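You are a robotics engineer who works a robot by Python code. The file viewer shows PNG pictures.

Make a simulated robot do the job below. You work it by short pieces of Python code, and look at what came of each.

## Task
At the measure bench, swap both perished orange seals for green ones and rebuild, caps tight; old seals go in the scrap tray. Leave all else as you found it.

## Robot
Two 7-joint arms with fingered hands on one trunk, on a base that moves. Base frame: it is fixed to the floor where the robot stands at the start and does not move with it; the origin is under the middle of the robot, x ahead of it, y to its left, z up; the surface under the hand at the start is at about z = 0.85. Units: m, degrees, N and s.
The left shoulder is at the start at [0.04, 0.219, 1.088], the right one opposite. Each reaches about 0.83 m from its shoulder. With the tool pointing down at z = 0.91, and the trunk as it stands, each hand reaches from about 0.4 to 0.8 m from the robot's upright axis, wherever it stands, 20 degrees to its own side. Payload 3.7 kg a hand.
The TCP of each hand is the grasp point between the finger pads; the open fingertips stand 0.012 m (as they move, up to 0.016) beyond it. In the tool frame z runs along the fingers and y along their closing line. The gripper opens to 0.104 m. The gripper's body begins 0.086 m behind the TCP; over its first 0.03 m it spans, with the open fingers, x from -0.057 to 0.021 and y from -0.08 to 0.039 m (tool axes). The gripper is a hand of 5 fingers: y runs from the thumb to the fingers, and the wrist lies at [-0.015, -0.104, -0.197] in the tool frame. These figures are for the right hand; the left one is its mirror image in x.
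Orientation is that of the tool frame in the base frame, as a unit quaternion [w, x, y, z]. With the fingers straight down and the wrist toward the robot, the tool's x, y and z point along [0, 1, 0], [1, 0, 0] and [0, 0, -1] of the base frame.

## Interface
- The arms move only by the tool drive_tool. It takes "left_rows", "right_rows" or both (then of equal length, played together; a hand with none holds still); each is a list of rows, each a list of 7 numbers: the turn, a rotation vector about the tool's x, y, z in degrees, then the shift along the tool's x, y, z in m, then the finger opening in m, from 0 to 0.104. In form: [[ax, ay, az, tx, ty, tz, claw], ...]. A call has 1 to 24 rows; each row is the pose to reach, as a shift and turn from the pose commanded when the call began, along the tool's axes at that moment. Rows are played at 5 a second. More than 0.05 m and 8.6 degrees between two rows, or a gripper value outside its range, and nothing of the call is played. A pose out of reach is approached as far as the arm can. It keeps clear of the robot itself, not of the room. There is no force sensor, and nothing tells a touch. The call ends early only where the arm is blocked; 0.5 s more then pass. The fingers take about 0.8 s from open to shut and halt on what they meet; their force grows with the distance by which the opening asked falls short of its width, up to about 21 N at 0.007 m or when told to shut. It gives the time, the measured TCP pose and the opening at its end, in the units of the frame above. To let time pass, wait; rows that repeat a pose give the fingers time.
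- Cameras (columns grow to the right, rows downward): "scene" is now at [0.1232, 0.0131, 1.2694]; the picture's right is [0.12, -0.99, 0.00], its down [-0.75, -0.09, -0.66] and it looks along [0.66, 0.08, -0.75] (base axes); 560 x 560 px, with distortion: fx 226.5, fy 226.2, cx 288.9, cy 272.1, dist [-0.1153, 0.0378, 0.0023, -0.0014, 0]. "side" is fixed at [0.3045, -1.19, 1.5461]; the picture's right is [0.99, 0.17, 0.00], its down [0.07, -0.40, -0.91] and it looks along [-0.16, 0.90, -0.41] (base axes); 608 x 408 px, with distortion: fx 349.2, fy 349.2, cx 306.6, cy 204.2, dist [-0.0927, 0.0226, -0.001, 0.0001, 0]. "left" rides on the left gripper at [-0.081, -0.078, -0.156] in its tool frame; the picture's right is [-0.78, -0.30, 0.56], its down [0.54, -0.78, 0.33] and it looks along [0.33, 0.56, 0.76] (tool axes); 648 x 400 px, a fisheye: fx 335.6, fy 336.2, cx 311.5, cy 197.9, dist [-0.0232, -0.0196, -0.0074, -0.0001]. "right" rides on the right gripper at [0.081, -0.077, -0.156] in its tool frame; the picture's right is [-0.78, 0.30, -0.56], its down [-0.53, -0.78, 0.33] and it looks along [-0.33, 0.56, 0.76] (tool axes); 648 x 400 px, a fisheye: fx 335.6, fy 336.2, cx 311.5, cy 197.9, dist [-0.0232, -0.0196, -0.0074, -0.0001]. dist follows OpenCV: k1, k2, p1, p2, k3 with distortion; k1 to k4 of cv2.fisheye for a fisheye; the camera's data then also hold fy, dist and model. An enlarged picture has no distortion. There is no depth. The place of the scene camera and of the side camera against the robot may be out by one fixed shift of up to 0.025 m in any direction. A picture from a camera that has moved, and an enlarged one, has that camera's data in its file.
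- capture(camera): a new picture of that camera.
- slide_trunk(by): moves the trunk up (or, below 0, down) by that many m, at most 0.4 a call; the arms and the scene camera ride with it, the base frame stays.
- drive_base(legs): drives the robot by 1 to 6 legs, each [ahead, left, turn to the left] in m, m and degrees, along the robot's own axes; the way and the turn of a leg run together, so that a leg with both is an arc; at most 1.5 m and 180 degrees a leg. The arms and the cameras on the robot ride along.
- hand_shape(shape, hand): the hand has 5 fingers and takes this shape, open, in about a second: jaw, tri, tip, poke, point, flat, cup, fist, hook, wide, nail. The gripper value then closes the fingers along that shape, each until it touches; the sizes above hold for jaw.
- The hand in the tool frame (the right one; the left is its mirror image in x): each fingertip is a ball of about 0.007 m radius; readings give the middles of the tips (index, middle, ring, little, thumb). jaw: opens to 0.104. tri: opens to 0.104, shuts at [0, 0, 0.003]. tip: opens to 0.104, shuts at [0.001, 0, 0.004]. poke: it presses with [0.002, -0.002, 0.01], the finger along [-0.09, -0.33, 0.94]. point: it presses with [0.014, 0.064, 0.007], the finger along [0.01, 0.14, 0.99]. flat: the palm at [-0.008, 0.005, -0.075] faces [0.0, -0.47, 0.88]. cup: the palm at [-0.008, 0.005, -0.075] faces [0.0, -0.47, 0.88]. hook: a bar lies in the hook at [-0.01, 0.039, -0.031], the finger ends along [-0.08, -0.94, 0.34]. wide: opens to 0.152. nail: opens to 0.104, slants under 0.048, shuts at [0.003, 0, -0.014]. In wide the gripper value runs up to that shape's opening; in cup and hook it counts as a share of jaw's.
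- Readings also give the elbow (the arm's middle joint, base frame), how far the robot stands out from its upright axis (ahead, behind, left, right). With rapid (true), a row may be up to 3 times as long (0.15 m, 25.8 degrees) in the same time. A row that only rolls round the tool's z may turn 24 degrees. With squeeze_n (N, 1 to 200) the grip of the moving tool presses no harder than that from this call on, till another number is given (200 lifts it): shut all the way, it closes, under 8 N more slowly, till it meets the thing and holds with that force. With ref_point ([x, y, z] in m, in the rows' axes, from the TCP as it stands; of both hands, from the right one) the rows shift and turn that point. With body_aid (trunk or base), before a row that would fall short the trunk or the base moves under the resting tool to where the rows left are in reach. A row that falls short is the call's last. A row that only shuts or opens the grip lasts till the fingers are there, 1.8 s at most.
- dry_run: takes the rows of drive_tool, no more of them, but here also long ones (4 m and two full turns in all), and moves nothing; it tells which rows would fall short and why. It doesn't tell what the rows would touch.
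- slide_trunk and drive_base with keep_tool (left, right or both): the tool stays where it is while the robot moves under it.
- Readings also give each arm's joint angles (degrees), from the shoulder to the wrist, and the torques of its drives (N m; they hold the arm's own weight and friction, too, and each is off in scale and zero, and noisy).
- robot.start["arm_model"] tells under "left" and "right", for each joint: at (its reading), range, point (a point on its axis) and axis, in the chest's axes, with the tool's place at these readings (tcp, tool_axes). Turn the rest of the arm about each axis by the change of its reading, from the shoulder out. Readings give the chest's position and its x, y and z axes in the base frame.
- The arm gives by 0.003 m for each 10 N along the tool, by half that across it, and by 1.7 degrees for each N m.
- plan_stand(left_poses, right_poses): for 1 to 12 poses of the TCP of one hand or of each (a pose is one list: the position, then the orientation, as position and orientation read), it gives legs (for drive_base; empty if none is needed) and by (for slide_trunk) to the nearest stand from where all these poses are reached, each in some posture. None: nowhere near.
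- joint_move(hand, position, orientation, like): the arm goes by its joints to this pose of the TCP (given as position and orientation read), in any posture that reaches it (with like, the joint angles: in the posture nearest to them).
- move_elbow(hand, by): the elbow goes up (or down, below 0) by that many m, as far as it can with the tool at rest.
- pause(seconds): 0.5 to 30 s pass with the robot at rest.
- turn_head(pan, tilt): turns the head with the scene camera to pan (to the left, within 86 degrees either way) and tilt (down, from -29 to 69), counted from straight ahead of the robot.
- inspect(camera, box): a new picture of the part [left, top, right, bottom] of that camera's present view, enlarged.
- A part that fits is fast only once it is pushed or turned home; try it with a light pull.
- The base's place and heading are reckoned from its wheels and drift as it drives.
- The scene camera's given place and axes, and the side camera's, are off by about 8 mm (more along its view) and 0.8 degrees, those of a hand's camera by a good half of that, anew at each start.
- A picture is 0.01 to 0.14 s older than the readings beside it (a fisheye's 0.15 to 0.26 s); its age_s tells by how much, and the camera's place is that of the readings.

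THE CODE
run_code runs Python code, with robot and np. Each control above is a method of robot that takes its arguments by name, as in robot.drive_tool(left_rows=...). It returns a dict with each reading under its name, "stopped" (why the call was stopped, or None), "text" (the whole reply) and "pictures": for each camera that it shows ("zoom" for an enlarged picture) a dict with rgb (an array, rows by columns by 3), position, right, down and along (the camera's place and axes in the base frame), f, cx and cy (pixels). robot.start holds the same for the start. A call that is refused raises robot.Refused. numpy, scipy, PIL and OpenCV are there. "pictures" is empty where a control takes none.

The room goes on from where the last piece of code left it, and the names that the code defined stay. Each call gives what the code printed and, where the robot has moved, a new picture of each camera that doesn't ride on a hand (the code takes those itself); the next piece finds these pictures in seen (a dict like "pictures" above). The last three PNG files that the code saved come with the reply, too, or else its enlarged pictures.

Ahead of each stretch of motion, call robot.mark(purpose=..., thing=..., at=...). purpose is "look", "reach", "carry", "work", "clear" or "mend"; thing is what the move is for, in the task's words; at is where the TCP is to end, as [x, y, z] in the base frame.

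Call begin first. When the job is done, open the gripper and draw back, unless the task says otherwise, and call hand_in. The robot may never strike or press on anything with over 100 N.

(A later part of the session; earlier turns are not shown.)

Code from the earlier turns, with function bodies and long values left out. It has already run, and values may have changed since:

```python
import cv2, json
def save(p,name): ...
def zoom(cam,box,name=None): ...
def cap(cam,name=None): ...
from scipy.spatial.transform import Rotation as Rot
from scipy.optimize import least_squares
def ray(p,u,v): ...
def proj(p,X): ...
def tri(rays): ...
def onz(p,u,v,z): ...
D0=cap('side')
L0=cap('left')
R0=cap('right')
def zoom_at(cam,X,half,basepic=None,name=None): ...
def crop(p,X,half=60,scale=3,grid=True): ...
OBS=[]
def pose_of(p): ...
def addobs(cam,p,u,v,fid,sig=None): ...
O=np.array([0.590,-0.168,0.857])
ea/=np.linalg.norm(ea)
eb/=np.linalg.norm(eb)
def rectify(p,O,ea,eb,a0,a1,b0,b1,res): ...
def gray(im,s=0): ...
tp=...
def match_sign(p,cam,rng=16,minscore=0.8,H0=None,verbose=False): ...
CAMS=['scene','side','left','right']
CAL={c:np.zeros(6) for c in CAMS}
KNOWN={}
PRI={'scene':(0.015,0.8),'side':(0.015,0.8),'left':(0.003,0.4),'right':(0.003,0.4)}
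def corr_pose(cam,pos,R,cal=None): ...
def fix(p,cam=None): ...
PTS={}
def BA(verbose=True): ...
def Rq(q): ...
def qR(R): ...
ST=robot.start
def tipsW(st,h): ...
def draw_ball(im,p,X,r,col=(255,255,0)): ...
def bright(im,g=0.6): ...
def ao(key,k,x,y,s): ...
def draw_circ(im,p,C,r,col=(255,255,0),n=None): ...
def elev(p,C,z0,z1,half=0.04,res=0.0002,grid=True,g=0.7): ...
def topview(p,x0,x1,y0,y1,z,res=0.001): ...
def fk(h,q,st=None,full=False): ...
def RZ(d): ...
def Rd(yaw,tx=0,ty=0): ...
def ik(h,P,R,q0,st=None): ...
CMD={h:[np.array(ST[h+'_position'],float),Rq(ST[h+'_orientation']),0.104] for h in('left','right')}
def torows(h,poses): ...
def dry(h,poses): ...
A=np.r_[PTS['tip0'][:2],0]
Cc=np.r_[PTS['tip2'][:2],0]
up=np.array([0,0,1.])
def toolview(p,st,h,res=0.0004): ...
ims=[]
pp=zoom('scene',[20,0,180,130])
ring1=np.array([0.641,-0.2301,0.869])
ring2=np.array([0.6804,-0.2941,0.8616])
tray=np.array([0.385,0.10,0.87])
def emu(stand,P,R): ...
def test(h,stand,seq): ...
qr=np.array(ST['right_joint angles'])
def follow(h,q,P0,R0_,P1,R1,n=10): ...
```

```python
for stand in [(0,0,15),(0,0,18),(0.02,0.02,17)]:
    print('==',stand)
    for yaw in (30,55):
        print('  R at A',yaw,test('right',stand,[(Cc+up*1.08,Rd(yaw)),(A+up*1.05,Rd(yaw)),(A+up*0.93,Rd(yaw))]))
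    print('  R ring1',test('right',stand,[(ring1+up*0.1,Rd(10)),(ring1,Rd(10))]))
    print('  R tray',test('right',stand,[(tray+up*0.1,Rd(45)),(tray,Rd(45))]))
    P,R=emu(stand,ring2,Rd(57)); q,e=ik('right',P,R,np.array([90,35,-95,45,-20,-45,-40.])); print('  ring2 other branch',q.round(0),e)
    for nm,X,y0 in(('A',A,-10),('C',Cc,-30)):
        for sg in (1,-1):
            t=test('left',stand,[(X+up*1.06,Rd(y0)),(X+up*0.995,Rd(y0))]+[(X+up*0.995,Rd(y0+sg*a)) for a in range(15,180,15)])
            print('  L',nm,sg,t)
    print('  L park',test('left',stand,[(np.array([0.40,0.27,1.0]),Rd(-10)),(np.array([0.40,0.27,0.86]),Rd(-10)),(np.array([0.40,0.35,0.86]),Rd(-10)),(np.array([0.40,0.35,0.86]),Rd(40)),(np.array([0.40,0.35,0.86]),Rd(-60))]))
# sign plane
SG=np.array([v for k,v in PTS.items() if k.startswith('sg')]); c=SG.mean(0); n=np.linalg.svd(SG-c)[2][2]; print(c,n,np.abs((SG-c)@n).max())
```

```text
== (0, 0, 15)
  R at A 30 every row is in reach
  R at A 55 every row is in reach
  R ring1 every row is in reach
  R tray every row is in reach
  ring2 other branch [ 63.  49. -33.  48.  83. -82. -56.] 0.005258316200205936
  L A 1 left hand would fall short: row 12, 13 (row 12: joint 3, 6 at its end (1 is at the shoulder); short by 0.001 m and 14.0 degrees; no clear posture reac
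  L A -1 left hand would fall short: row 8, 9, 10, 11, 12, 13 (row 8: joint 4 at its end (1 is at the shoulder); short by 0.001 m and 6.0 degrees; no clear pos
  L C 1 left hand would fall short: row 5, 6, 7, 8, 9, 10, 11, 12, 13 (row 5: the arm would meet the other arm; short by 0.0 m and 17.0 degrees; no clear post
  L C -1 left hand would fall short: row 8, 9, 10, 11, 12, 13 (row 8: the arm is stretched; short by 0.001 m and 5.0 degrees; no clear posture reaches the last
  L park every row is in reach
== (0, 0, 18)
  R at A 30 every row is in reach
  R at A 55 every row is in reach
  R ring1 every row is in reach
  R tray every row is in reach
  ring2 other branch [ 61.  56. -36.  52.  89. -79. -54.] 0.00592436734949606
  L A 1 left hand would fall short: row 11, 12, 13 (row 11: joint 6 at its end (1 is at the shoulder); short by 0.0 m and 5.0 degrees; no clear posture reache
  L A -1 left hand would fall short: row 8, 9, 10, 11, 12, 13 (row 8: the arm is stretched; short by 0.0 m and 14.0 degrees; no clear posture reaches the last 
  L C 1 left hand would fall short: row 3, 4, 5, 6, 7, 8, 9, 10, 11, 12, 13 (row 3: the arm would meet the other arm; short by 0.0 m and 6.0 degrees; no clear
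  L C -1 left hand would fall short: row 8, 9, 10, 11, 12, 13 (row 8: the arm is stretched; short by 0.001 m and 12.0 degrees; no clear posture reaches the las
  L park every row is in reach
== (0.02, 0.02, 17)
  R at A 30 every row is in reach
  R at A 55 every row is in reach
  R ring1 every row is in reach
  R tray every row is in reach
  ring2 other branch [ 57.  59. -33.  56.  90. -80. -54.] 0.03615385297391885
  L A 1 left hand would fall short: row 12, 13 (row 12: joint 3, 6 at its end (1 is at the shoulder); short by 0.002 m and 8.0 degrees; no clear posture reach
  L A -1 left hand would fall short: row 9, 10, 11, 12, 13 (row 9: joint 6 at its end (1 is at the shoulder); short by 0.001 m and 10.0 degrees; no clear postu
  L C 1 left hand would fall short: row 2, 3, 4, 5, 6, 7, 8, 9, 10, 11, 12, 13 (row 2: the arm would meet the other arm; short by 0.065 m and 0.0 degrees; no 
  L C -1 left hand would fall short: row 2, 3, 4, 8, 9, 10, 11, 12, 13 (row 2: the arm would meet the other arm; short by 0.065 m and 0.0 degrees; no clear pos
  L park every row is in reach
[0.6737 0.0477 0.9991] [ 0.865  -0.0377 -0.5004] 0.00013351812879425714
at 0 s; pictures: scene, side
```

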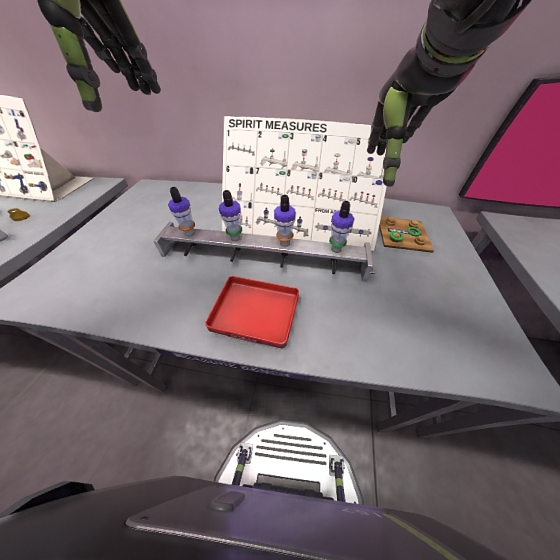

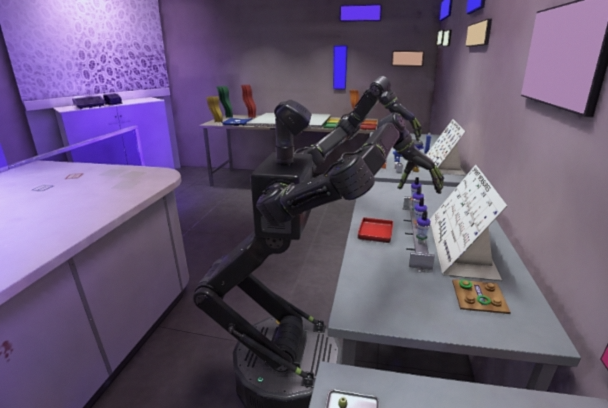

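```python
stand=(0.025,0.02,15)
for yaw in (30,55): print(test('right',stand,[(Cc+up*1.08,Rd(yaw)),(A+up*1.05,Rd(yaw)),(A+up*0.93,Rd(yaw))]))
print(test('right',stand,[(tray+up*0.1,Rd(45)),(tray,Rd(45))]))
robot.mark(purpose='reach',thing='measure bench',at=[0.4536,0.265,1.2105])
r=robot.drive_base(legs=[[0.025,0.02,15]],keep_tool='both'); print(r['text'])
r=robot.hand_shape(shape='tri',hand='left'); print(r['text']); ST=r
```

```text
every row is in reach
every row is in reach
every row is in reach
t: 3.0
left_position: [0.4531, 0.2664, 1.2119]
left_orientation: [-0.001, 0.705, 0.709, -0.001]
left_finger_gap: 0.1035
left_shape: jaw
left_fingertips: [[-0.0061, 0.0581, 0.0034], [0.0109, 0.0587, 0.0047], [0.029, 0.0603, -0.0008], [0.0422, 0.0571, -0.0194], [-0.0006, -0.0598, 0.0016]]
left_joint angles: [119.5, 32.6, -69.3, 86.9, 88.9, -99.7, 41.6]
left_joint torques: [11.42, -1.87, 6.95, -1.6, -0.41, 0.82, 0.03]
left_elbow: [0.1921, 0.4593, 1.2317]
right_position: [0.485, -0.0827, 1.1246]
right_orientation: [-0.003, 0.706, 0.708, 0.0]
right_finger_gap: 0.1035
right_shape: jaw
right_fingertips: [[0.0053, 0.058, 0.0022], [-0.0115, 0.0582, 0.0039], [-0.0284, 0.0581, -0.0007], [-0.0437, 0.0572, -0.019], [-0.0001, -0.0585, 0.0018]]
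right_joint angles: [128.3, 53.3, -86.8, 115.7, -90.8, 101.8, -105.7]
right_joint torques: [8.81, -3.38, 6.57, -1.44, -0.59, -0.19, -0.16]
right_elbow: [0.3363, -0.3672, 1.2174]
trunk travel left (down, up): [-0.326, 0.145]
robot x, y, heading: [0.023, 0.0245, 15.6]
stands out: [0.558, 0.386, 0.449, 0.527]
chest position: [0.0244, 0.0236, 1.0897]
chest axes: [[0.9644, 0.2643, -0.0014], [-0.2643, 0.9644, 0.0007], [0.0016, -0.0003, 1.0]]
head pan, tilt: [6.8, 48.6]
t: 3.9
left_position: [0.4531, 0.2667, 1.2118]
left_orientation: [-0.001, 0.705, 0.709, -0.001]
left_finger_gap: 0.1021
left_shape: tri
left_fingertips: [[-0.0095, 0.0578, 0.0028], [0.0087, 0.0587, 0.0039], [0.0247, -0.0068, -0.0526], [0.0357, -0.0086, -0.0564], [-0.0006, -0.0598, 0.0016]]
left_joint angles: [119.5, 32.6, -69.3, 86.9, 88.9, -99.7, 41.6]
left_joint torques: [11.34, -1.32, 6.65, -1.98, -0.35, 0.82, -0.05]
left_elbow: [0.1921, 0.4593, 1.2317]
right_position: [0.4851, -0.0824, 1.1245]
right_orientation: [-0.003, 0.706, 0.708, 0.0]
right_finger_gap: 0.1035
right_shape: jaw
right_fingertips: [[0.0053, 0.058, 0.0022], [-0.0115, 0.0582, 0.0039], [-0.0284, 0.0581, -0.0007], [-0.0437, 0.0572, -0.019], [-0.0001, -0.0585, 0.0018]]
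right_joint angles: [128.3, 53.3, -86.8, 115.7, -90.8, 101.7, -105.7]
right_joint torques: [8.6, -3.57, 6.7, -1.51, -0.58, -0.21, -0.11]
right_elbow: [0.3363, -0.3672, 1.2174]
trunk travel left (down, up): [-0.326, 0.145]
robot x, y, heading: [0.023, 0.0244, 15.6]
stands out: [0.558, 0.386, 0.45, 0.527]
chest position: [0.0244, 0.0238, 1.0897]
chest axes: [[0.9645, 0.2642, -0.0015], [-0.2642, 0.9645, 0.0004], [0.0016, 0.0, 1.0]]
head pan, tilt: [6.8, 48.6]
at 4 s; pictures: scene, side
```

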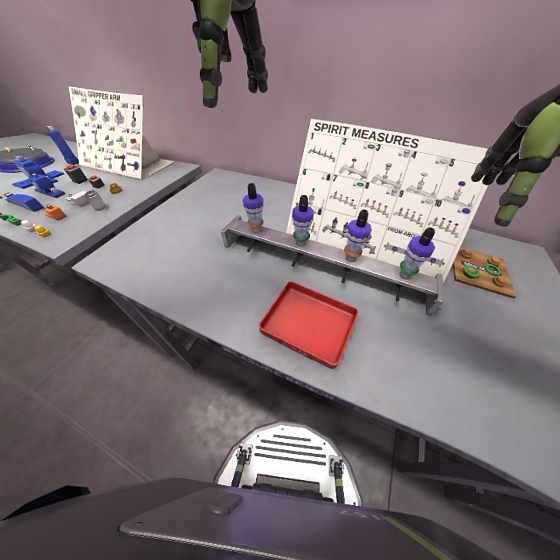

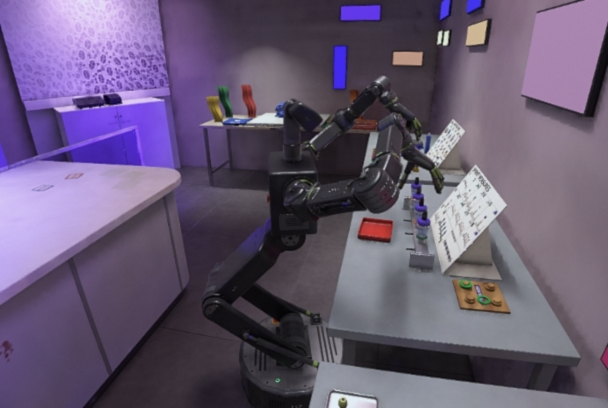

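```python
for o in OBS: o.setdefault('grp',(o['cam'],0)); o.setdefault('ep',0)
EP=np.zeros(3); SNAP={}; NS=[0]
def BA(verbose=True,show=('tip0','tip2','pFL')):
    global EP
    from collections import Counter
    cnt=Counter(o['fid'] for o in OBS)
    obs=[o for o in OBS if cnt[o['fid']]>=2 or o['fid'] in KNOWN]
    fids=sorted({o['fid'] for o in obs}); fi={f:i for i,f in enumerate(fids)}
    grps=sorted({o['grp'] for o in obs}); gi=np.array([grps.index(o['grp']) for o in obs]); ng=len(grps)
    X0=[]
    for f in fids:
        if f in PTS: X0.append(PTS[f])
        elif f in KNOWN: X0.append(KNOWN[f][0])
        else:
            rs=[]
            for o in obs:
                if o['fid']==f:
                    pos,R=corr_pose(o['cam'],o['pos'],o['R']); rs.append((pos,R@o['dir']/np.linalg.norm(R@o['dir'])))
            X0.append(tri(rs)[0])
    ci=np.array([CAMS.index(o['cam']) for o in obs]); pi=np.array([fi[o['fid']] for o in obs])
    old=np.array([o['ep']==0 and o['cam']!='side' and o['fid'] not in KNOWN for o in obs])
    POS=np.array([o['pos'] for o in obs]); RR=np.array([o['R'] for o in obs]); D=np.array([o['dir'] for o in obs]); SGm=np.array([o['sig'] for o in obs])
    kn=[f for f in fids if f in KNOWN]; n0=27+6*ng
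    gs=np.array([[np.radians(0.07)]*3+[0.0005]*3 if g[0]!='side' else [1e-5]*6 for g in grps])
    tz=[fi['tip%d'%i] for i in range(4)]
    def res(x):
        C=x[:24].reshape(4,6); E=x[24:27]; G=x[27:n0].reshape(-1,6); X=x[n0:].reshape(-1,3)
        CG=C[ci]+G[gi]; dR=Rot.from_rotvec(CG[:,:3])
        pos=POS+np.einsum('nij,nj->ni',RR,CG[:,3:]); d=np.einsum('nij,nj->ni',RR,dR.apply(D)); d/=np.linalg.norm(d,axis=1)[:,None]
        Re=RZ(np.degrees(E[2])); pos[old]=pos[old]@Re.T+[E[0],E[1],0]; d[old]=d[old]@Re.T
        v=X[pi]-pos; v/=np.linalg.norm(v,axis=1)[:,None]
        r=[((v-d)/SGm[:,None]).ravel(),(G/gs).ravel(),E/[0.01,0.01,0.03]]
        for j,c in enumerate(CAMS): r.append(np.r_[C[j,:3]/np.radians(PRI[c][1]),C[j,3:]/PRI[c][0]])
        for f in kn: r.append((X[fi[f]]-KNOWN[f][0])/KNOWN[f][1])
        r.append(np.diff(X[tz,2])/0.0002); r.append((np.linalg.norm(np.diff(X[tz],axis=0),axis=1)-0.12)/0.0003)
        return np.concatenate(r)
    x0=np.r_[np.concatenate([CAL[c] for c in CAMS]),EP,np.concatenate([SNAP.get(g,np.zeros(6)) for g in grps]),np.ravel(X0)]
    s=least_squares(res,x0,loss='soft_l1',f_scale=2.0,x_scale=0.001,max_nfev=15)
    for j,c in enumerate(CAMS): CAL[c]=s.x[6*j:6*j+6]
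    EP=s.x[24:27]
    for j,g in enumerate(grps): SNAP[g]=s.x[27+6*j:33+6*j]
    for f in fids: PTS[f]=s.x[n0+3*fi[f]:n0+3+3*fi[f]]
    e=np.linalg.norm(s.fun[:3*len(obs)].reshape(-1,3),axis=1)
    if verbose:
        sd=np.sqrt(np.diag(np.linalg.pinv(s.jac.T@s.jac)))
        for j,c in enumerate(CAMS): print(c,np.degrees(CAL[c][:3]).round(2),(CAL[c][3:]*1000).round(1),'sd',(sd[6*j+3:6*j+6]*1000).round(1),'rms',e[ci==j].mean().round(2))
        print('EP',EP[:2]*1000,np.degrees(EP[2]),'snap',{g:(float(np.degrees(np.linalg.norm(SNAP[g][:3])).round(2)),float((1000*np.linalg.norm(SNAP[g][3:])).round(1))) for g in grps if g[0]!='side'})
        print('bad',[(o['grp'],o['fid'],round(float(x),1)) for o,x in zip(obs,e) if x>3])
        for f in show: print(f,PTS[f],(sd[n0+3*fi[f]:n0+3+3*fi[f]]*1000).round(1))
PRI['left']=PRI['right']=(0.004,0.45)
def find_hole(p,X,rng=0.009):
    res=0.0001; q=fix(p); h=rng+0.006
    im,uv=rectify(q,np.array(X),np.array([0,1.,0]),np.array([1.,0,0]),-h,h,-h,h,res)
    g=gray(bright(im,0.5),1.5); yy,xx=np.mgrid[-52:53,-52:53]; rr=np.hypot(xx,yy)
    T=cv2.GaussianBlur((rr>32.5).astype(np.float32),(0,0),2); M=(rr<=51).astype(np.float32)
    c=np.nan_to_num(cv2.matchTemplate(g,T,cv2.TM_CCOEFF_NORMED,mask=M),nan=0,posinf=0,neginf=0); j,i=np.unravel_index(c.argmax(),c.shape)
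    return uv[j+52,i+52],c.max()
def snap(cam,tips=(0,1,2,3),sign=True):
    NS[0]+=1; n=len(OBS); bp=cap(cam); bp['cam']=cam; q=fix(bp); H,W=bp['rgb'].shape[:2]; info=[]
    def vis(X,m=12):
        u,v=proj(q,X)[0]; d=np.array(X)-q['position']
        return m<u<W-m and m<v<H-m and d@q['along']/np.linalg.norm(d)>0.6
    for i in tips:
        X=PTS['tip%d'%i]
        if not vis(X): continue
        p=zoom_at(cam,X,40,q); w,sc=find_hole(p,X); info.append((i,round(float(sc),2)))
        if sc>0.9: addobs(cam,p,w[0],w[1],'tip%d'%i,sig=0.0005)
    if sign:
        uv=np.array([proj(q,X)[0] for k,X in PTS.items() if k[:2]=='sg' and vis(X,15)])
        if len(uv)>6:
            p=zoom(cam,[int(max(0,uv[:,0].min()-15)),int(max(0,uv[:,1].min()-15)),int(min(W,uv[:,0].max()+15)),int(min(H,uv[:,1].max()+15))])
            p['cam']=cam; qq=fix(p)
            ks=[k for k in range(len(tp)) if 'sg%d'%k in PTS]
            # predicted homography template -> rectified
            B=[]
            for k in ks:
                d=PTS['sg%d'%k]-qq['position']; nn=np.cross(ea,eb); Y=qq['position']+d*((O-qq['position'])@nn)/(d@nn)-O
                B.append([(0.46-Y@ea)/0.0008,(0.34-Y@eb)/0.0008])
            H0=cv2.findHomography(np.array([tp[k] for k in ks],float),np.array(B))[0]
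            m=match_sign(qq,cam,H0=H0,rng=12); info.append(('sign',len(m)))
            for k,w in m: addobs(cam,p,w[0],w[1],'sg%d'%k,sig=0.0008)
    for o in OBS[n:]: o['grp']=(cam,NS[0]); o['ep']=1
    print(cam,info); return bp
for c in('scene','left','right'): snap(c)
BA()
print(cap('side')['position'])
```

```text
scene [(0, 0.99), (1, 0.98), (2, 0.98), (3, 0.98), ('sign', 34)]
left [(0, 0.99), (1, 0.99), (2, 0.99), ('sign', 44)]
right [(2, 0.98), (3, 0.98), ('sign', 43)]
scene [ 0.14  0.77 -0.18] [-3.   3.4 10.9] sd [1.5 1.5 1.5] rms 0.21
side [ 0.58 -0.28  0.45] [ 7.8 11.2 16. ] sd [4.7 2.9 3.4] rms 0.28
left [0.23 0.16 0.42] [ 5.9 -1.7 -1.7] sd [1.1 1.2 1.2] rms 0.17
right [ 0.13  0.09 -0.04] [ 0.5 -2.7  8.8] sd [1.  0.9 1.1] rms 0.16
EP [0.0047 0.6541] 0.2384275371328484 snap {('left', 0): (0.1, 0.8), ('left', 2): (0.11, 0.9), ('right', 0): (0.03, 0.3), ('right', 3): (0.03, 0.3), ('scene', 0): (0.04, 0.6), ('scene', 1): (0.05, 0.6)}
bad []
tip0 [0.5331 0.3099 1.0306] [1.3 0.9 0.9]
tip2 [0.5245 0.0701 1.0307] [1.1 0.8 0.9]
pFL [ 0.6414 -0.228   0.8736] [1.9 1.3 1.5]
[ 0.3046 -1.19    1.5461]
at 4 s; pictures: 162_zoom.png, 163_zoom.png, 164_zoom.png
```

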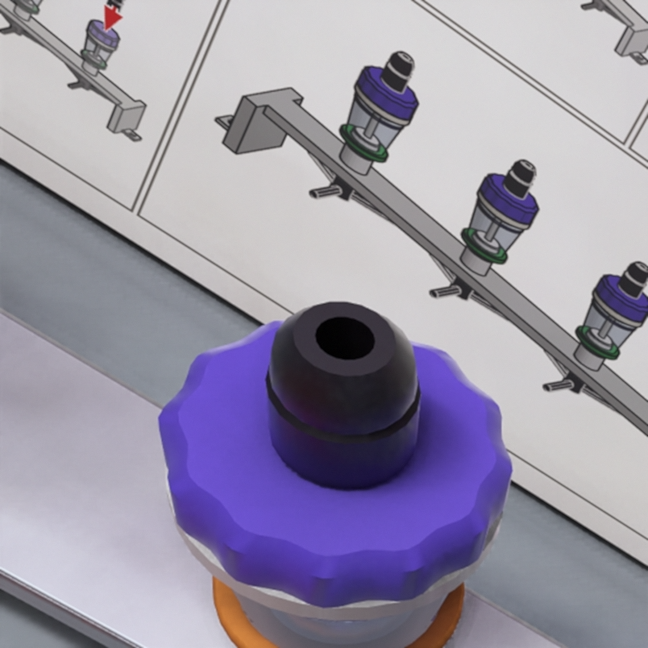

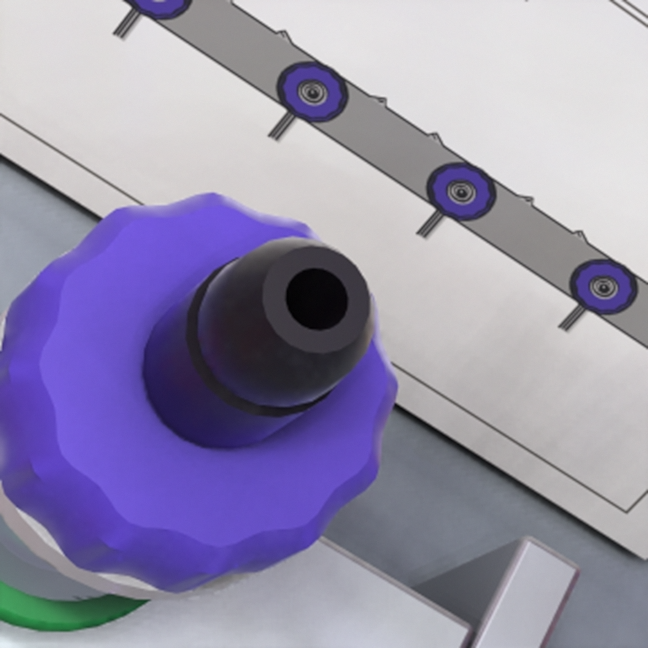

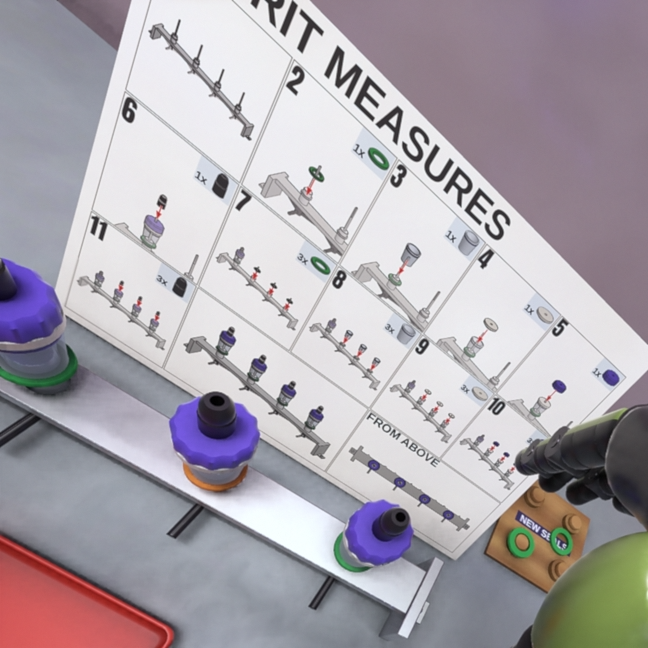

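```python
from scipy.spatial.transform import Slerp
for h in CMD: CMD[h]=[np.array(ST[h+'_position'],float),Rq(ST[h+'_orientation']),0.104]
LOG={'left':[],'right':[]}
def mkpath(h,wps,v=0.035,w=7.5,rad=0.03,ease=True,n=None,vend=None):
    """wps: (P,R,gap); rounded polyline, eased; gap of a waypoint is asked from the start of the leg to it"""
    pts=[CMD[h]]+[list(x) for x in wps]
    for i in range(1,len(pts)):
        for j in range(3):
            if pts[i][j] is None: pts[i][j]=pts[i-1][j]
    P=np.array([p[0] for p in pts],float); Rs=[p[1] for p in pts]
    ang=[np.degrees(Rot.from_matrix(Rs[i].T@Rs[i+1]).magnitude()) for i in range(len(pts)-1)]
    ln=np.linalg.norm(np.diff(P,axis=0),axis=1); vs=v if np.ndim(v) else [v]*len(ln)
    dur=np.maximum(np.maximum(ln/np.array(vs),np.array(ang)/w),1e-3); T=np.r_[0,np.cumsum(dur)]
    sl=Slerp(T,Rot.from_matrix(Rs))
    def pos(t):
        for i in range(1,len(P)-1):
            r=min(rad,0.5*ln[i-1],0.5*ln[i])
            if r<1e-4: continue
            a=r/ln[i-1]*dur[i-1]; b=r/ln[i]*dur[i]
            if T[i]-a<t<T[i]+b:
                s=0.5*(t-T[i]+a)/a if t<T[i] else 0.5+0.5*(t-T[i])/b
                p0=P[i]+(P[i-1]-P[i])*r/ln[i-1]; p2=P[i]+(P[i+1]-P[i])*r/ln[i]
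                return (1-s)**2*p0+2*s*(1-s)*P[i]+s*s*p2
        return np.array([np.interp(t,T,P[:,k]) for k in range(3)])
    N=n or int(np.ceil(T[-1]+(1.6 if ease and T[-1]>1.5 else 0)))
    N=max(N,1); wt=np.ones(N)
    if ease and N>=3: wt[0]=0.5; wt[-1]=0.35; wt[-2]=0.75 if N>3 else wt[-2]
    ts=np.minimum(np.cumsum(wt)/wt.sum()*T[-1],T[-1]); out=[]
    for t in ts:
        k=min(max(np.searchsorted(T,t-1e-9),1),len(pts)-1); out.append((pos(t),sl(t).as_matrix(),pts[k][2]))
    return out
def status(h):
    P=np.array(ST[h+'_position']);R=Rq(ST[h+'_orientation'])
    dp=(P-CMD[h][0])*1000; dr=Rot.from_matrix(R@CMD[h][1].T).as_rotvec(degrees=True)
    print(h,'t',ST['t'],'P',P,'err mm',dp.round(1),'deg',dr.round(2),'gap',ST[h+'_finger_gap'],'q',ST[h+'_joint angles'],'tau',ST[h+'_joint torques'])
    T=np.array(ST[h+'_fingertips']); print('   tips',(T[[0,1,4]]*1000).round(1).tolist())
    return dp,dr
def play(paths,check=True,**kw):
    global ST
    N=max(len(p) for p in paths.values()); paths={h:list(p)+[p[-1]]*(N-len(p)) for h,p in paths.items()}
    nch=int(np.ceil(N/24)); cs=int(np.ceil(N/nch))
    for s in range(0,N,cs):
        rows={h+'_rows':torows(h,p[s:s+cs]) for h,p in paths.items()}
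        if check:
            t=robot.dry_run(**rows)['text']
            if 'short' in t: print('DRY:',t); return False
        r=robot.drive_tool(**rows,**kw); ST=r
        for h,p in paths.items(): CMD[h]=list(p[s:s+cs][-1])
        if r['stopped']: print('STOPPED',r['stopped'],r['text']); [status(h) for h in paths]; return False
        extra=[l for l in r['text'].split('\n') if l.split(':')[0] not in r]
        if extra: print('NOTE',extra)
    for h in paths: LOG[h].append(status(h))
    return True
def go(h,wps,**kw):
    pk={k:kw.pop(k) for k in('squeeze_n','check') if k in kw}
    return play({h:mkpath(h,wps,**kw)},**pk)
def grip(h,g,**kw): return play({h:[(CMD[h][0],CMD[h][1],g)]},check=False,**kw)
def at(X,z): return np.array([X[0],X[1],z])
A=at(PTS['tip0'],0); Cc=at(PTS['tip2'],0)
robot.mark(purpose='reach',thing='black spout of the left measure',at=at(A,1.018).tolist())
go('left',[(at(A,1.09),Rd(-10),0.04),(at(A,1.055),Rd(-10),0.04)])
bl=snap('left'); BA()
save(bl,'a.png')
```

```text
left t 6.4 P [0.5306 0.3094 1.0542] err mm [-2.5 -0.5 -0.8] deg [-0.01 -0.16  0.18] gap 0.0405 q [99.3, 38.6, -73.0, 88.6, 80.8, -79.3, 25.5] tau [13.44, -0.21, 8.88, 0.18, -0.15, 0.83, 0.07]
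   tips [[-9.3, 26.9, 4.7], [8.4, 26.8, 2.6], [-0.4, -28.2, 3.0]]
left [(0, 0.98), (1, 0.98), ('sign', 24)]
scene [ 0.05  0.5  -0.34] [-2.   2.6 11. ] sd [1.5 1.3 1.3] rms 0.21
side [ 0.66 -0.63  0.42] [16.4 12.7 15.6] sd [4.4 2.8 3.3] rms 0.29
left [-0.04  0.08  0.26] [ 5.6 -2.2 -1.5] sd [0.9 0.9 1.1] rms 0.19
right [ 0.24 -0.12 -0.25] [ 0.1 -3.7  9.4] sd [0.9 0.9 1. ] rms 0.15
EP [0.1982 1.1089] 0.30376367903542173 snap {('left', 0): (0.06, 0.6), ('left', 2): (0.1, 1.2), ('left', 4): (0.05, 0.4), ('right', 0): (0.02, 0.2), ('right', 3): (0.03, 0.3), ('scene', 0): (0.02, 0.4), ('scene', 1): (0.01, 0.4)}
bad []
tip0 [0.532  0.312  1.0305] [1.2 0.8 0.9]
tip2 [0.5247 0.0721 1.0305] [0.9 0.7 0.9]
pFL [ 0.643  -0.225   0.8728] [1.7 1.2 1.5]
at 6 s; pictures: scene, side, a.png
```

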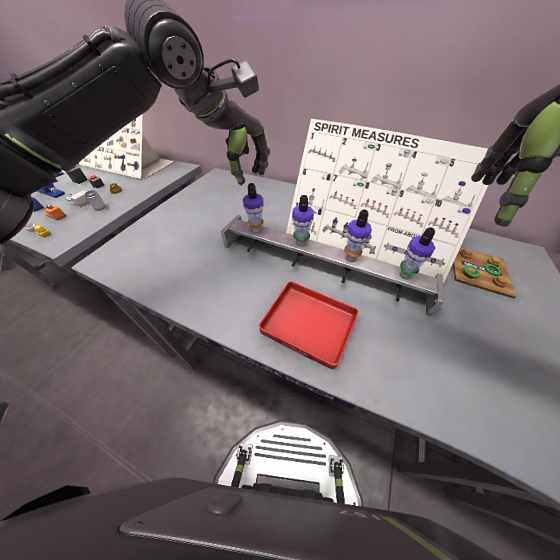

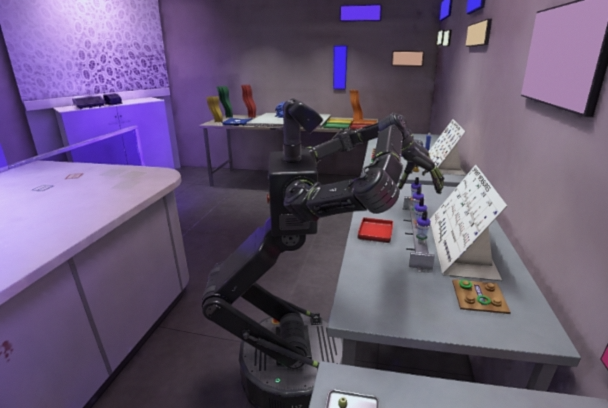

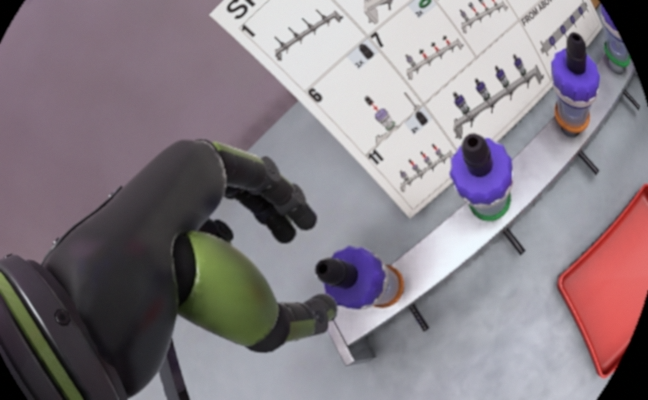

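```python
def look(X,cams=('scene','side','left'),size=0.09,h='left',circs=(),balls=True,name='a.png',g=0.6,out=500,ret=False):
    ims=[];ps={}
    for cam in cams:
        bp=fix(cap(cam),cam); d=np.linalg.norm(np.array(X)-bp['position'])
        half=max(size/2/d*bp['f'],8)
        p=fix(zoom_at(cam,X,half*1.15,bp)); ps[cam]=p
        # virtual upright pinhole looking straight at X
        al=(np.array(X)-p['position'])/d; rt=np.cross(al,[0,0,1.]); rt/=np.linalg.norm(rt); dn=np.cross(al,rt)
        vp=dict(position=p['position'],right=rt,down=dn,along=al,f=out*d/size,cx=(out-1)/2,cy=(out-1)/2,cam=cam)
        uu,vv=np.meshgrid(np.arange(out),np.arange(out))
        W=p['position']+al+((uu-vp['cx'])/vp['f'])[...,None]*rt+((vv-vp['cy'])/vp['f'])[...,None]*dn
        uv=proj(p,W.reshape(-1,3)).reshape(out,out,2).astype(np.float32)
        vp['rgb']=cv2.remap(p['rgb'],uv[...,0],uv[...,1],cv2.INTER_CUBIC); ps[cam]=vp
        im=bright(vp['rgb'],g)
        if balls:
            for T in tipsW(ST,h)[[0,1,4]]: draw_ball(im,vp,T,0.007)
        for c in circs: draw_circ(im,vp,c[0],c[1],c[2] if len(c)>2 else (0,255,255))
        ims.append(im)
    if name: save(np.hstack(ims),name)
    return ps
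A=at(PTS['tip0'],0)
ps=look(at(A,1.04),circs=[(at(A,1.0305),0.006),(at(A,0.9985),0.0092)],size=0.1)
P=np.array(ST['left_position']); print(Rq(ST['left_orientation']).T@(PTS['tip0']-P))
```

```text
[0.0028 0.0009 0.0237]
at 6 s; pictures: a.png
```

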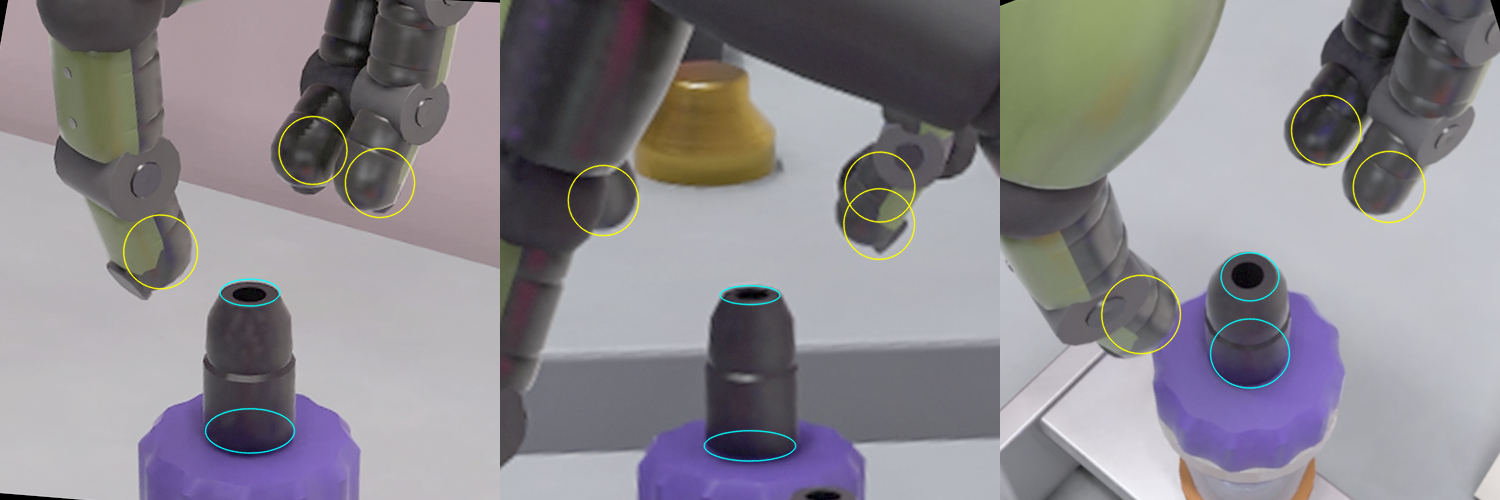

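```python
def anchor(h,k=1.0,rot=True):
    P=np.array(ST[h+'_position']);R=Rq(ST[h+'_orientation'])
    CMD[h][0]=CMD[h][0]+k*(P-CMD[h][0])
    if rot: CMD[h][1]=Rot.from_rotvec(k*Rot.from_matrix(R@CMD[h][1].T).as_rotvec()).as_matrix()@CMD[h][1]
anchor('left')
Ag=A+[0,-0.0007,0]
go('left',[(at(Ag,1.04),Rd(-10),0.04),(at(Ag,1.0145),Rd(-10),0.04)],v=0.02)
def fitc(h,r=None):
    T=np.array(ST[h+'_fingertips'])[[0,1,4]]
    s=least_squares(lambda x:np.linalg.norm(T[:,:2]-x[:2],axis=1)-x[2],[0,0,0.02]).x
    W=np.array(ST[h+'_position'])+Rq(ST[h+'_orientation'])@np.r_[s[:2],T[:,2].mean()]
    print('   grip centre tool mm',(s[:2]*1000).round(1),'radius',round(s[2]*1000-7,1),'world',W); return W
grip('left',0.0,squeeze_n=15); fitc('left')
ps=look(at(A,1.015),circs=[(at(A,1.0305),0.006)],size=0.08)
```

```text
left t 7.7 P [0.5348 0.3136 1.0151] err mm [2.8 2.3 0.6] deg [-0.01 -0.16  0.18] gap 0.0405 q [94.8, 40.1, -74.0, 91.0, 77.7, -75.5, 26.2] tau [12.68, -0.51, 8.9, 0.12, -0.25, 1.0, -0.06]
   tips [[-9.3, 26.9, 4.7], [8.4, 26.8, 2.6], [-0.4, -28.2, 3.0]]
left t 9.6 P [0.5346 0.3136 1.0151] err mm [2.6 2.3 0.6] deg [-0.13  0.34 -0.14] gap 0.0116 q [94.8, 40.0, -73.8, 90.5, 78.3, -75.8, 25.7] tau [13.34, -1.59, 8.78, 0.73, -0.21, 1.13, 0.06]
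   tips [[-8.7, 13.3, 3.9], [9.6, 10.5, 2.8], [0.1, -14.7, 3.1]]
   grip centre tool mm [-1.3  0.2] radius 8.0 world [0.5346 0.3122 1.0118]
at 10 s; pictures: scene, side, a.png
```

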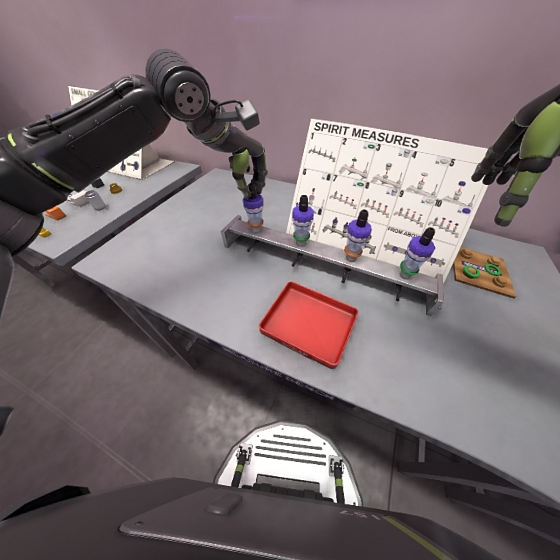

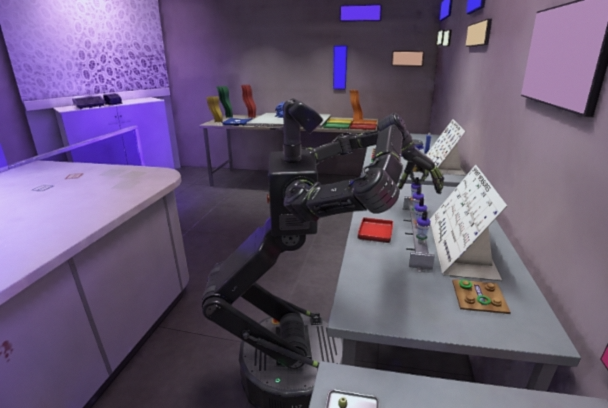

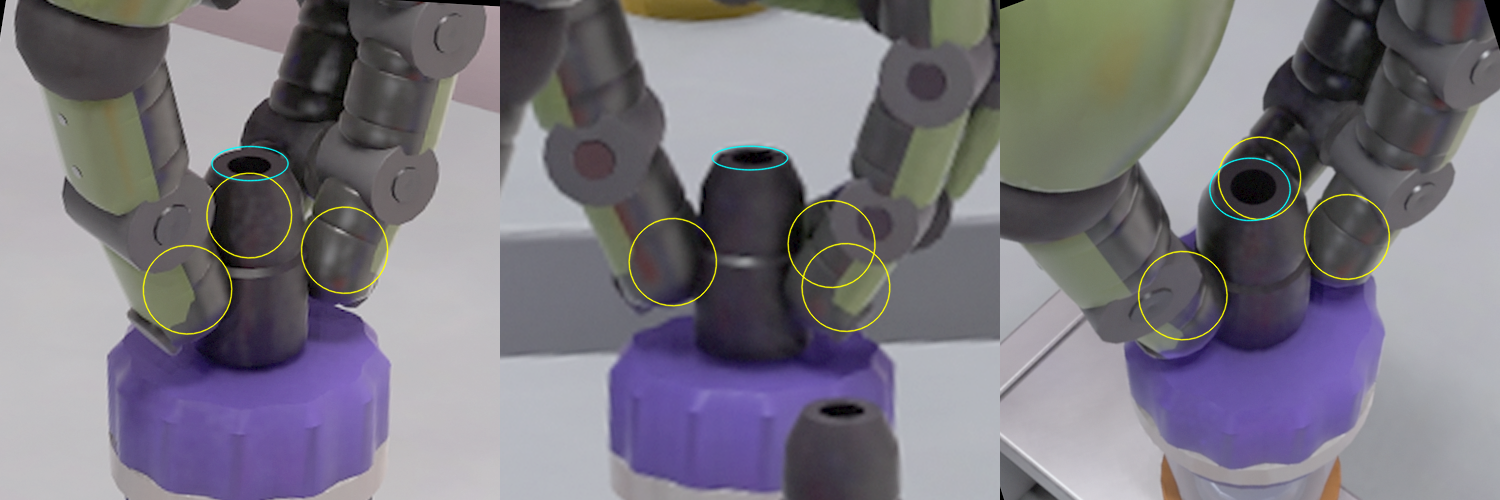

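```python
def resect(grp):
    obs=[o for o in OBS if o['grp']==grp and o['fid'] in PTS and o['fid'] not in KNOWN]; cam=grp[0]
    X=np.array([PTS[o['fid']] for o in obs]); D=np.array([o['dir'] for o in obs]); sg=np.array([o['sig'] for o in obs])
    pos,R=corr_pose(cam,obs[0]['pos'],obs[0]['R'])
    def f(x):
        v=X-pos-x[3:]; v/=np.linalg.norm(v,axis=1)[:,None]; d=D@(Rot.from_rotvec(x[:3]).as_matrix()@R).T; d/=np.linalg.norm(d,axis=1)[:,None]
        return ((v-d)/sg[:,None]).ravel()
    s=least_squares(f,np.zeros(6),x_scale=0.001,loss='soft_l1'); sd=np.sqrt(np.diag(np.linalg.inv(s.jac.T@s.jac)))
    off={'left':[-0.081,-0.078,-0.156],'right':[0.081,-0.077,-0.156]}.get(cam)
    return s.x,sd,pos,R
snap('left',tips=(0,1,2)); snap('scene'); snap('right')
for g in sorted({o['grp'] for o in OBS if o['ep']==1}):
    x,sd,pos,R=resect(g); print(g,'reading',pos,'corr mm',(x[3:]*1000).round(1),'deg',np.degrees(x[:3]).round(2),'sd',(sd[3:]*1000).round(1))
print(ST['text'])
```

```text
left [(0, 0.96), (1, 0.98), ('sign', 16)]
scene [(0, 0.99), (1, 0.98), (2, 0.98), (3, 0.98), ('sign', 34)]
right [(2, 0.98), (3, 0.98), ('sign', 43)]
('left', 2) reading [0.378  0.1809 1.3646] corr mm [-1.3  0.3 -0.1] deg [ 0.05  0.05 -0.05] sd [0.4 0.4 0.4]
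('left', 4) reading [0.439  0.2393 1.207 ] corr mm [ 0.3 -0.3 -0.1] deg [-0.05  0.    0.  ] sd [0.2 0.2 0.2]
('left', 5) reading [0.4429 0.2433 1.1688] corr mm [-0.8  0.4  0.1] deg [-0.06 -0.07 -0.07] sd [0.1 0.2 0.2]
('right', 3) reading [ 0.4151 -0.004   1.2751] corr mm [ 0.2  0.1 -0. ] deg [ 0.02 -0.02  0.02] sd [0.2 0.3 0.3]
('right', 7) reading [ 0.415  -0.0037  1.2751] corr mm [ 0.4  0.  -0.1] deg [ 0.01 -0.02  0.01] sd [0.2 0.3 0.3]
('scene', 1) reading [0.1423 0.0706 1.2607] corr mm [0.6 0.  0.1] deg [ 0.01  0.01 -0.01] sd [0.3 0.6 0.5]
('scene', 6) reading [0.1426 0.071  1.2605] corr mm [ 0.7 -0.   0.3] deg [ 0.02  0.03 -0.01] sd [0.3 0.7 0.5]
t: 9.6
left_position: [0.5346, 0.3136, 1.0151]
left_orientation: [-0.001, 0.767, 0.642, -0.003]
left_finger_gap: 0.0116
left_shape: tri
left_fingertips: [[-0.0087, 0.0133, 0.0039], [0.0096, 0.0105, 0.0028], [0.0252, -0.0075, -0.0578], [0.0362, -0.008, -0.0638], [0.0001, -0.0147, 0.0031]]
left_joint angles: [94.8, 40.0, -73.8, 90.5, 78.3, -75.8, 25.7]
left_joint torques: [13.34, -1.59, 8.78, 0.73, -0.21, 1.13, 0.06]
left_elbow: [0.1976, 0.4943, 1.1168]
right_position: [0.4843, -0.0813, 1.1258]
right_orientation: [-0.003, 0.706, 0.708, 0.0]
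right_finger_gap: 0.1035
right_shape: jaw
right_fingertips: [[0.0053, 0.058, 0.0022], [-0.0115, 0.0582, 0.0039], [-0.0284, 0.0581, -0.0007], [-0.0437, 0.0572, -0.019], [-0.0001, -0.0585, 0.0018]]
right_joint angles: [128.3, 53.3, -86.8, 115.7, -90.7, 101.8, -105.7]
right_joint torques: [9.15, -3.13, 6.27, -1.07, -0.53, -0.18, -0.08]
right_elbow: [0.3363, -0.3672, 1.2174]
left joints allow a turn about the tool's z of: [90.0, -140.0]
trunk travel left (down, up): [-0.326, 0.145]
robot x, y, heading: [0.023, 0.0244, 15.6]
stands out: [0.623, 0.386, 0.482, 0.527]
chest position: [0.0247, 0.0241, 1.0895]
chest axes: [[0.9645, 0.2642, -0.0018], [-0.2642, 0.9645, 0.0002], [0.0018, 0.0003, 1.0]]
head pan, tilt: [6.8, 48.6]
at 10 s; pictures: 200_zoom.png, 201_zoom.png, 202_zoom.png
```

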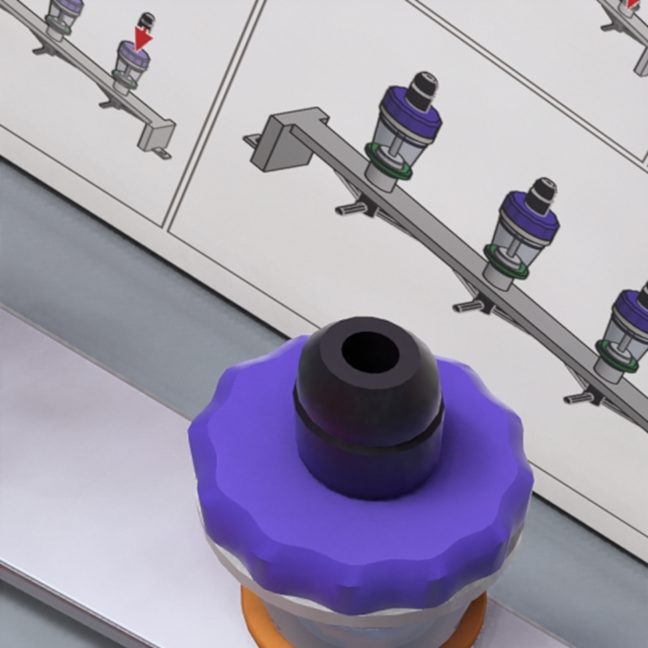

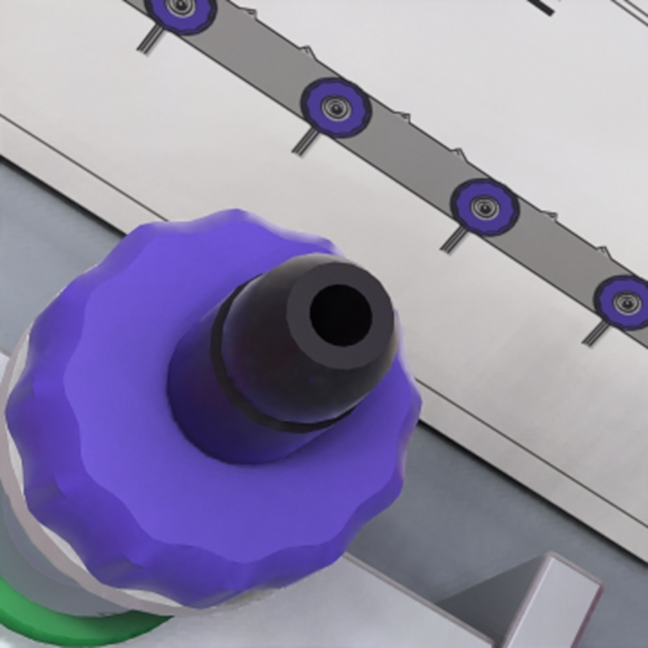

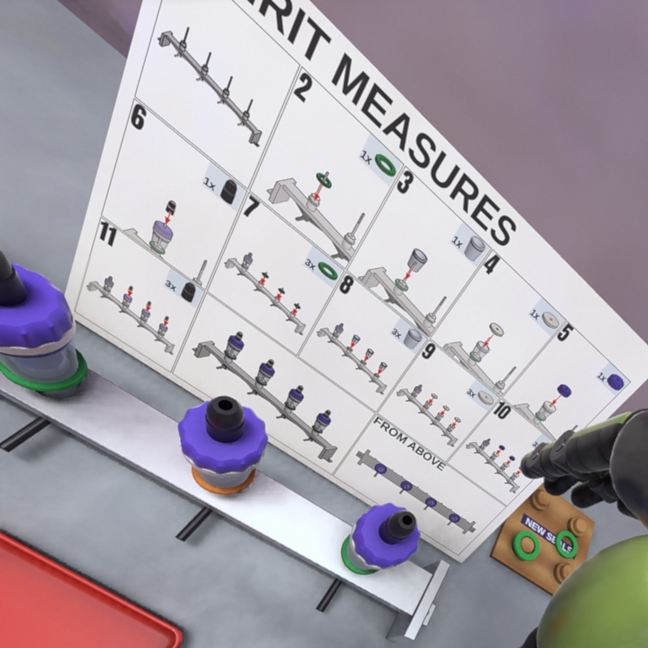

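```python
MOUNT={}
def mount_samples(h,pairs):
    Rs=[Rq(q).T@pose_of(p)['R'] for (P,q,p) in pairs]; ts=[Rq(q).T@(np.array(p['position'])-P) for (P,q,p) in pairs]
    MOUNT[h]=(np.mean(ts,0),Rot.from_matrix(Rs).mean().as_matrix()); print(h,np.array(ts).round(4))
MS={'left':[(np.array(robot.start['left_position']),robot.start['left_orientation'],L0),(np.array([0.5306,0.3094,1.0542]),qR(Rot.from_rotvec([-0.01,-0.16,0.18],degrees=True).as_matrix()@Rd(-10)),bl)],
    'right':[(np.array(robot.start['right_position']),robot.start['right_orientation'],R0)]}
def campose(h,add=True):
    p=cap(h)
    if add: MS[h].append((np.array(ST[h+'_position']),ST[h+'_orientation'],{k:p[k] for k in('position','right','down','along')}))
    t,Rm=MOUNT[h] if h in MOUNT else (np.zeros(3),np.eye(3)); R=Rot.from_matrix(pose_of(p)['R']@Rm.T).as_matrix()
    return np.array(p['position'])-R@t,R
for h in MS: campose(h); mount_samples(h,MS[h])
print(campose('left',False)[0],CMD['left'][0])
spoutA_grip=[CMD['left'][0].copy(),CMD['left'][1].copy(),campose('left',False)]
robot.mark(purpose='work',thing='black spout of the left measure',at=at(Ag,1.042).tolist())
go('left',[(at(Ag,1.042),None,0.0)],v=0.006); fitc('left'); print(campose('left')[0])
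ps=look(at(A,1.02),circs=[(at(A,1.01),0.003)],size=0.08,balls=False)
```

```text
left [[-0.0788 -0.0772 -0.1544]
 [-0.0786 -0.0771 -0.1543]
 [-0.0798 -0.078  -0.1542]]
right [[ 0.0797 -0.0779 -0.1555]
 [ 0.0797 -0.0778 -0.1544]]
[0.534  0.313  1.0151] [0.532  0.3113 1.0145]
left t 11.4 P [0.5333 0.312  1.0416] err mm [ 1.3  0.7 -0.4] deg [-0.15  0.18 -0.23] gap 0.0105 q [98.0, 38.9, -73.6, 88.4, 80.5, -77.9, 24.8] tau [13.69, -0.3, 9.15, 0.58, -0.16, 0.9, 0.01]
   tips [[-9.7, 12.8, 3.5], [8.0, 9.6, 3.3], [-0.5, -13.2, 2.4]]
   grip centre tool mm [-2.8  0.6] radius 7.0 world [0.5334 0.3092 1.0385]
[0.5348 0.3132 1.0437]
at 11 s; pictures: scene, side, a.png
```

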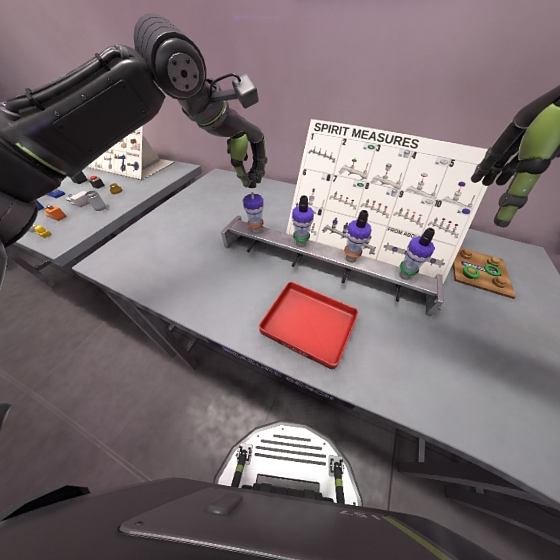

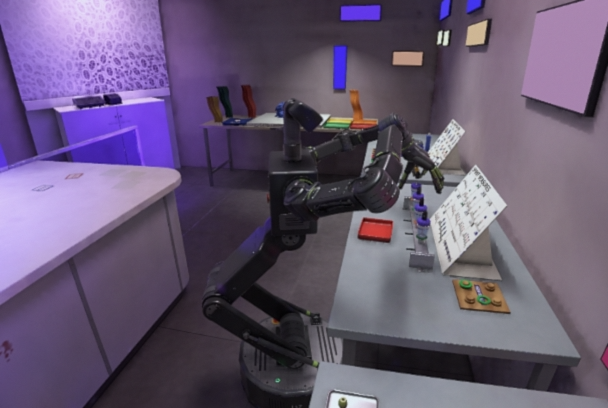

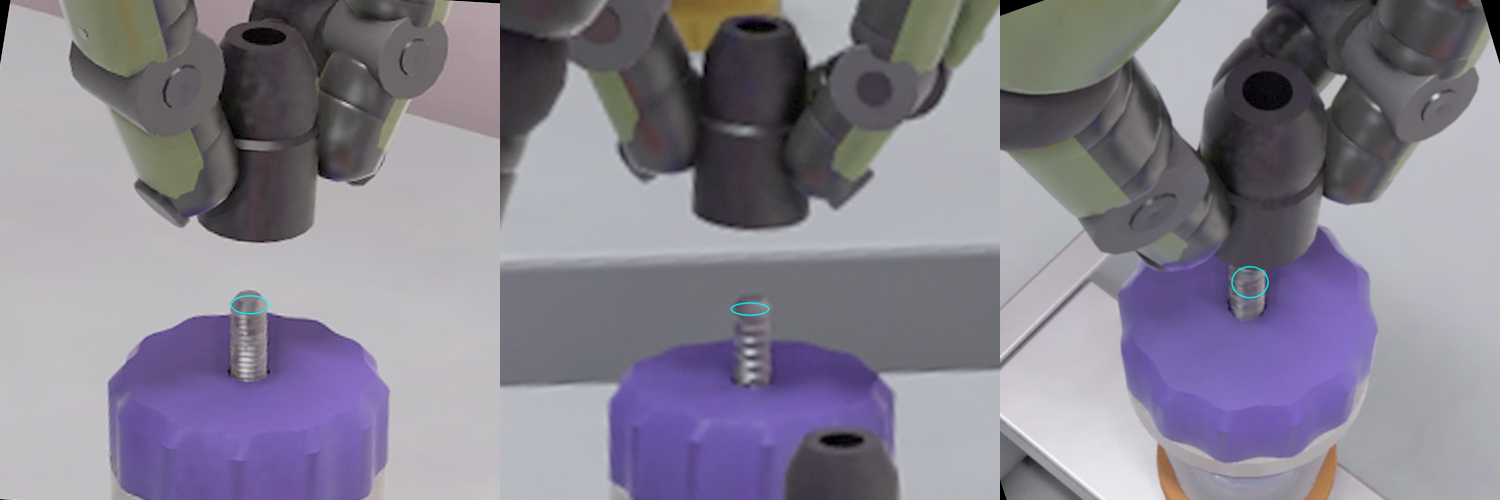

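```python
def tp_(h):
    P,R=campose(h); print('   by camera',P,'err',((P-CMD[h][0])*1000).round(1),Rot.from_matrix(R@CMD[h][1].T).as_rotvec(degrees=True).round(2)); return P,R
def pix(ps,**uv): 
    X,e=tri([ray(ps[c],*w) for c,w in uv.items()]); print(X,np.round(np.array(e)*1000,2)); return X
top=pix(ps,scene=(263,37),side=(257,26),left=(266,93))
rod=pix(ps,scene=(249,294),side=(252,297))
spA_park=np.array([0.41,0.28,0])
robot.mark(purpose='carry',thing='black spout of the left measure',at=[0.41,0.28,0.867])
go('left',[(at(Ag,1.05)+[-0.01,0,0],None,0),(at(spA_park,1.03)+[0.02,0,0],None,0),(at(spA_park,0.92),None,0),(at(spA_park,0.872),None,0)],v=[0.02,0.035,0.035,0.018]); tp_('left')
ps=look(at(spA_park,0.868),circs=[(at(spA_park,0.85),0.0092)],size=0.08,balls=False)
```

```text
[0.5335 0.3107 1.0577] [0.72 0.52 0.85]
[0.5324 0.3124 1.0117] [0.11 0.11]
left t 14.0 P [0.4108 0.28   0.8718] err mm [ 0.8  0.  -0.2] deg [-0.13  0.34 -0.14] gap 0.0106 q [80.6, 56.1, -82.5, 125.5, 59.0, -66.6, 48.5] tau [9.45, 0.64, 8.47, 0.88, -0.39, 0.63, 0.11]
   tips [[-9.1, 12.7, 4.3], [8.0, 9.6, 3.3], [-1.1, -13.0, 2.3]]
   by camera [0.4113 0.2812 0.8728] err [1.3 1.2 0.8] [-0.17  0.33 -0.06]
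at 14 s; pictures: scene, side, a.png
```

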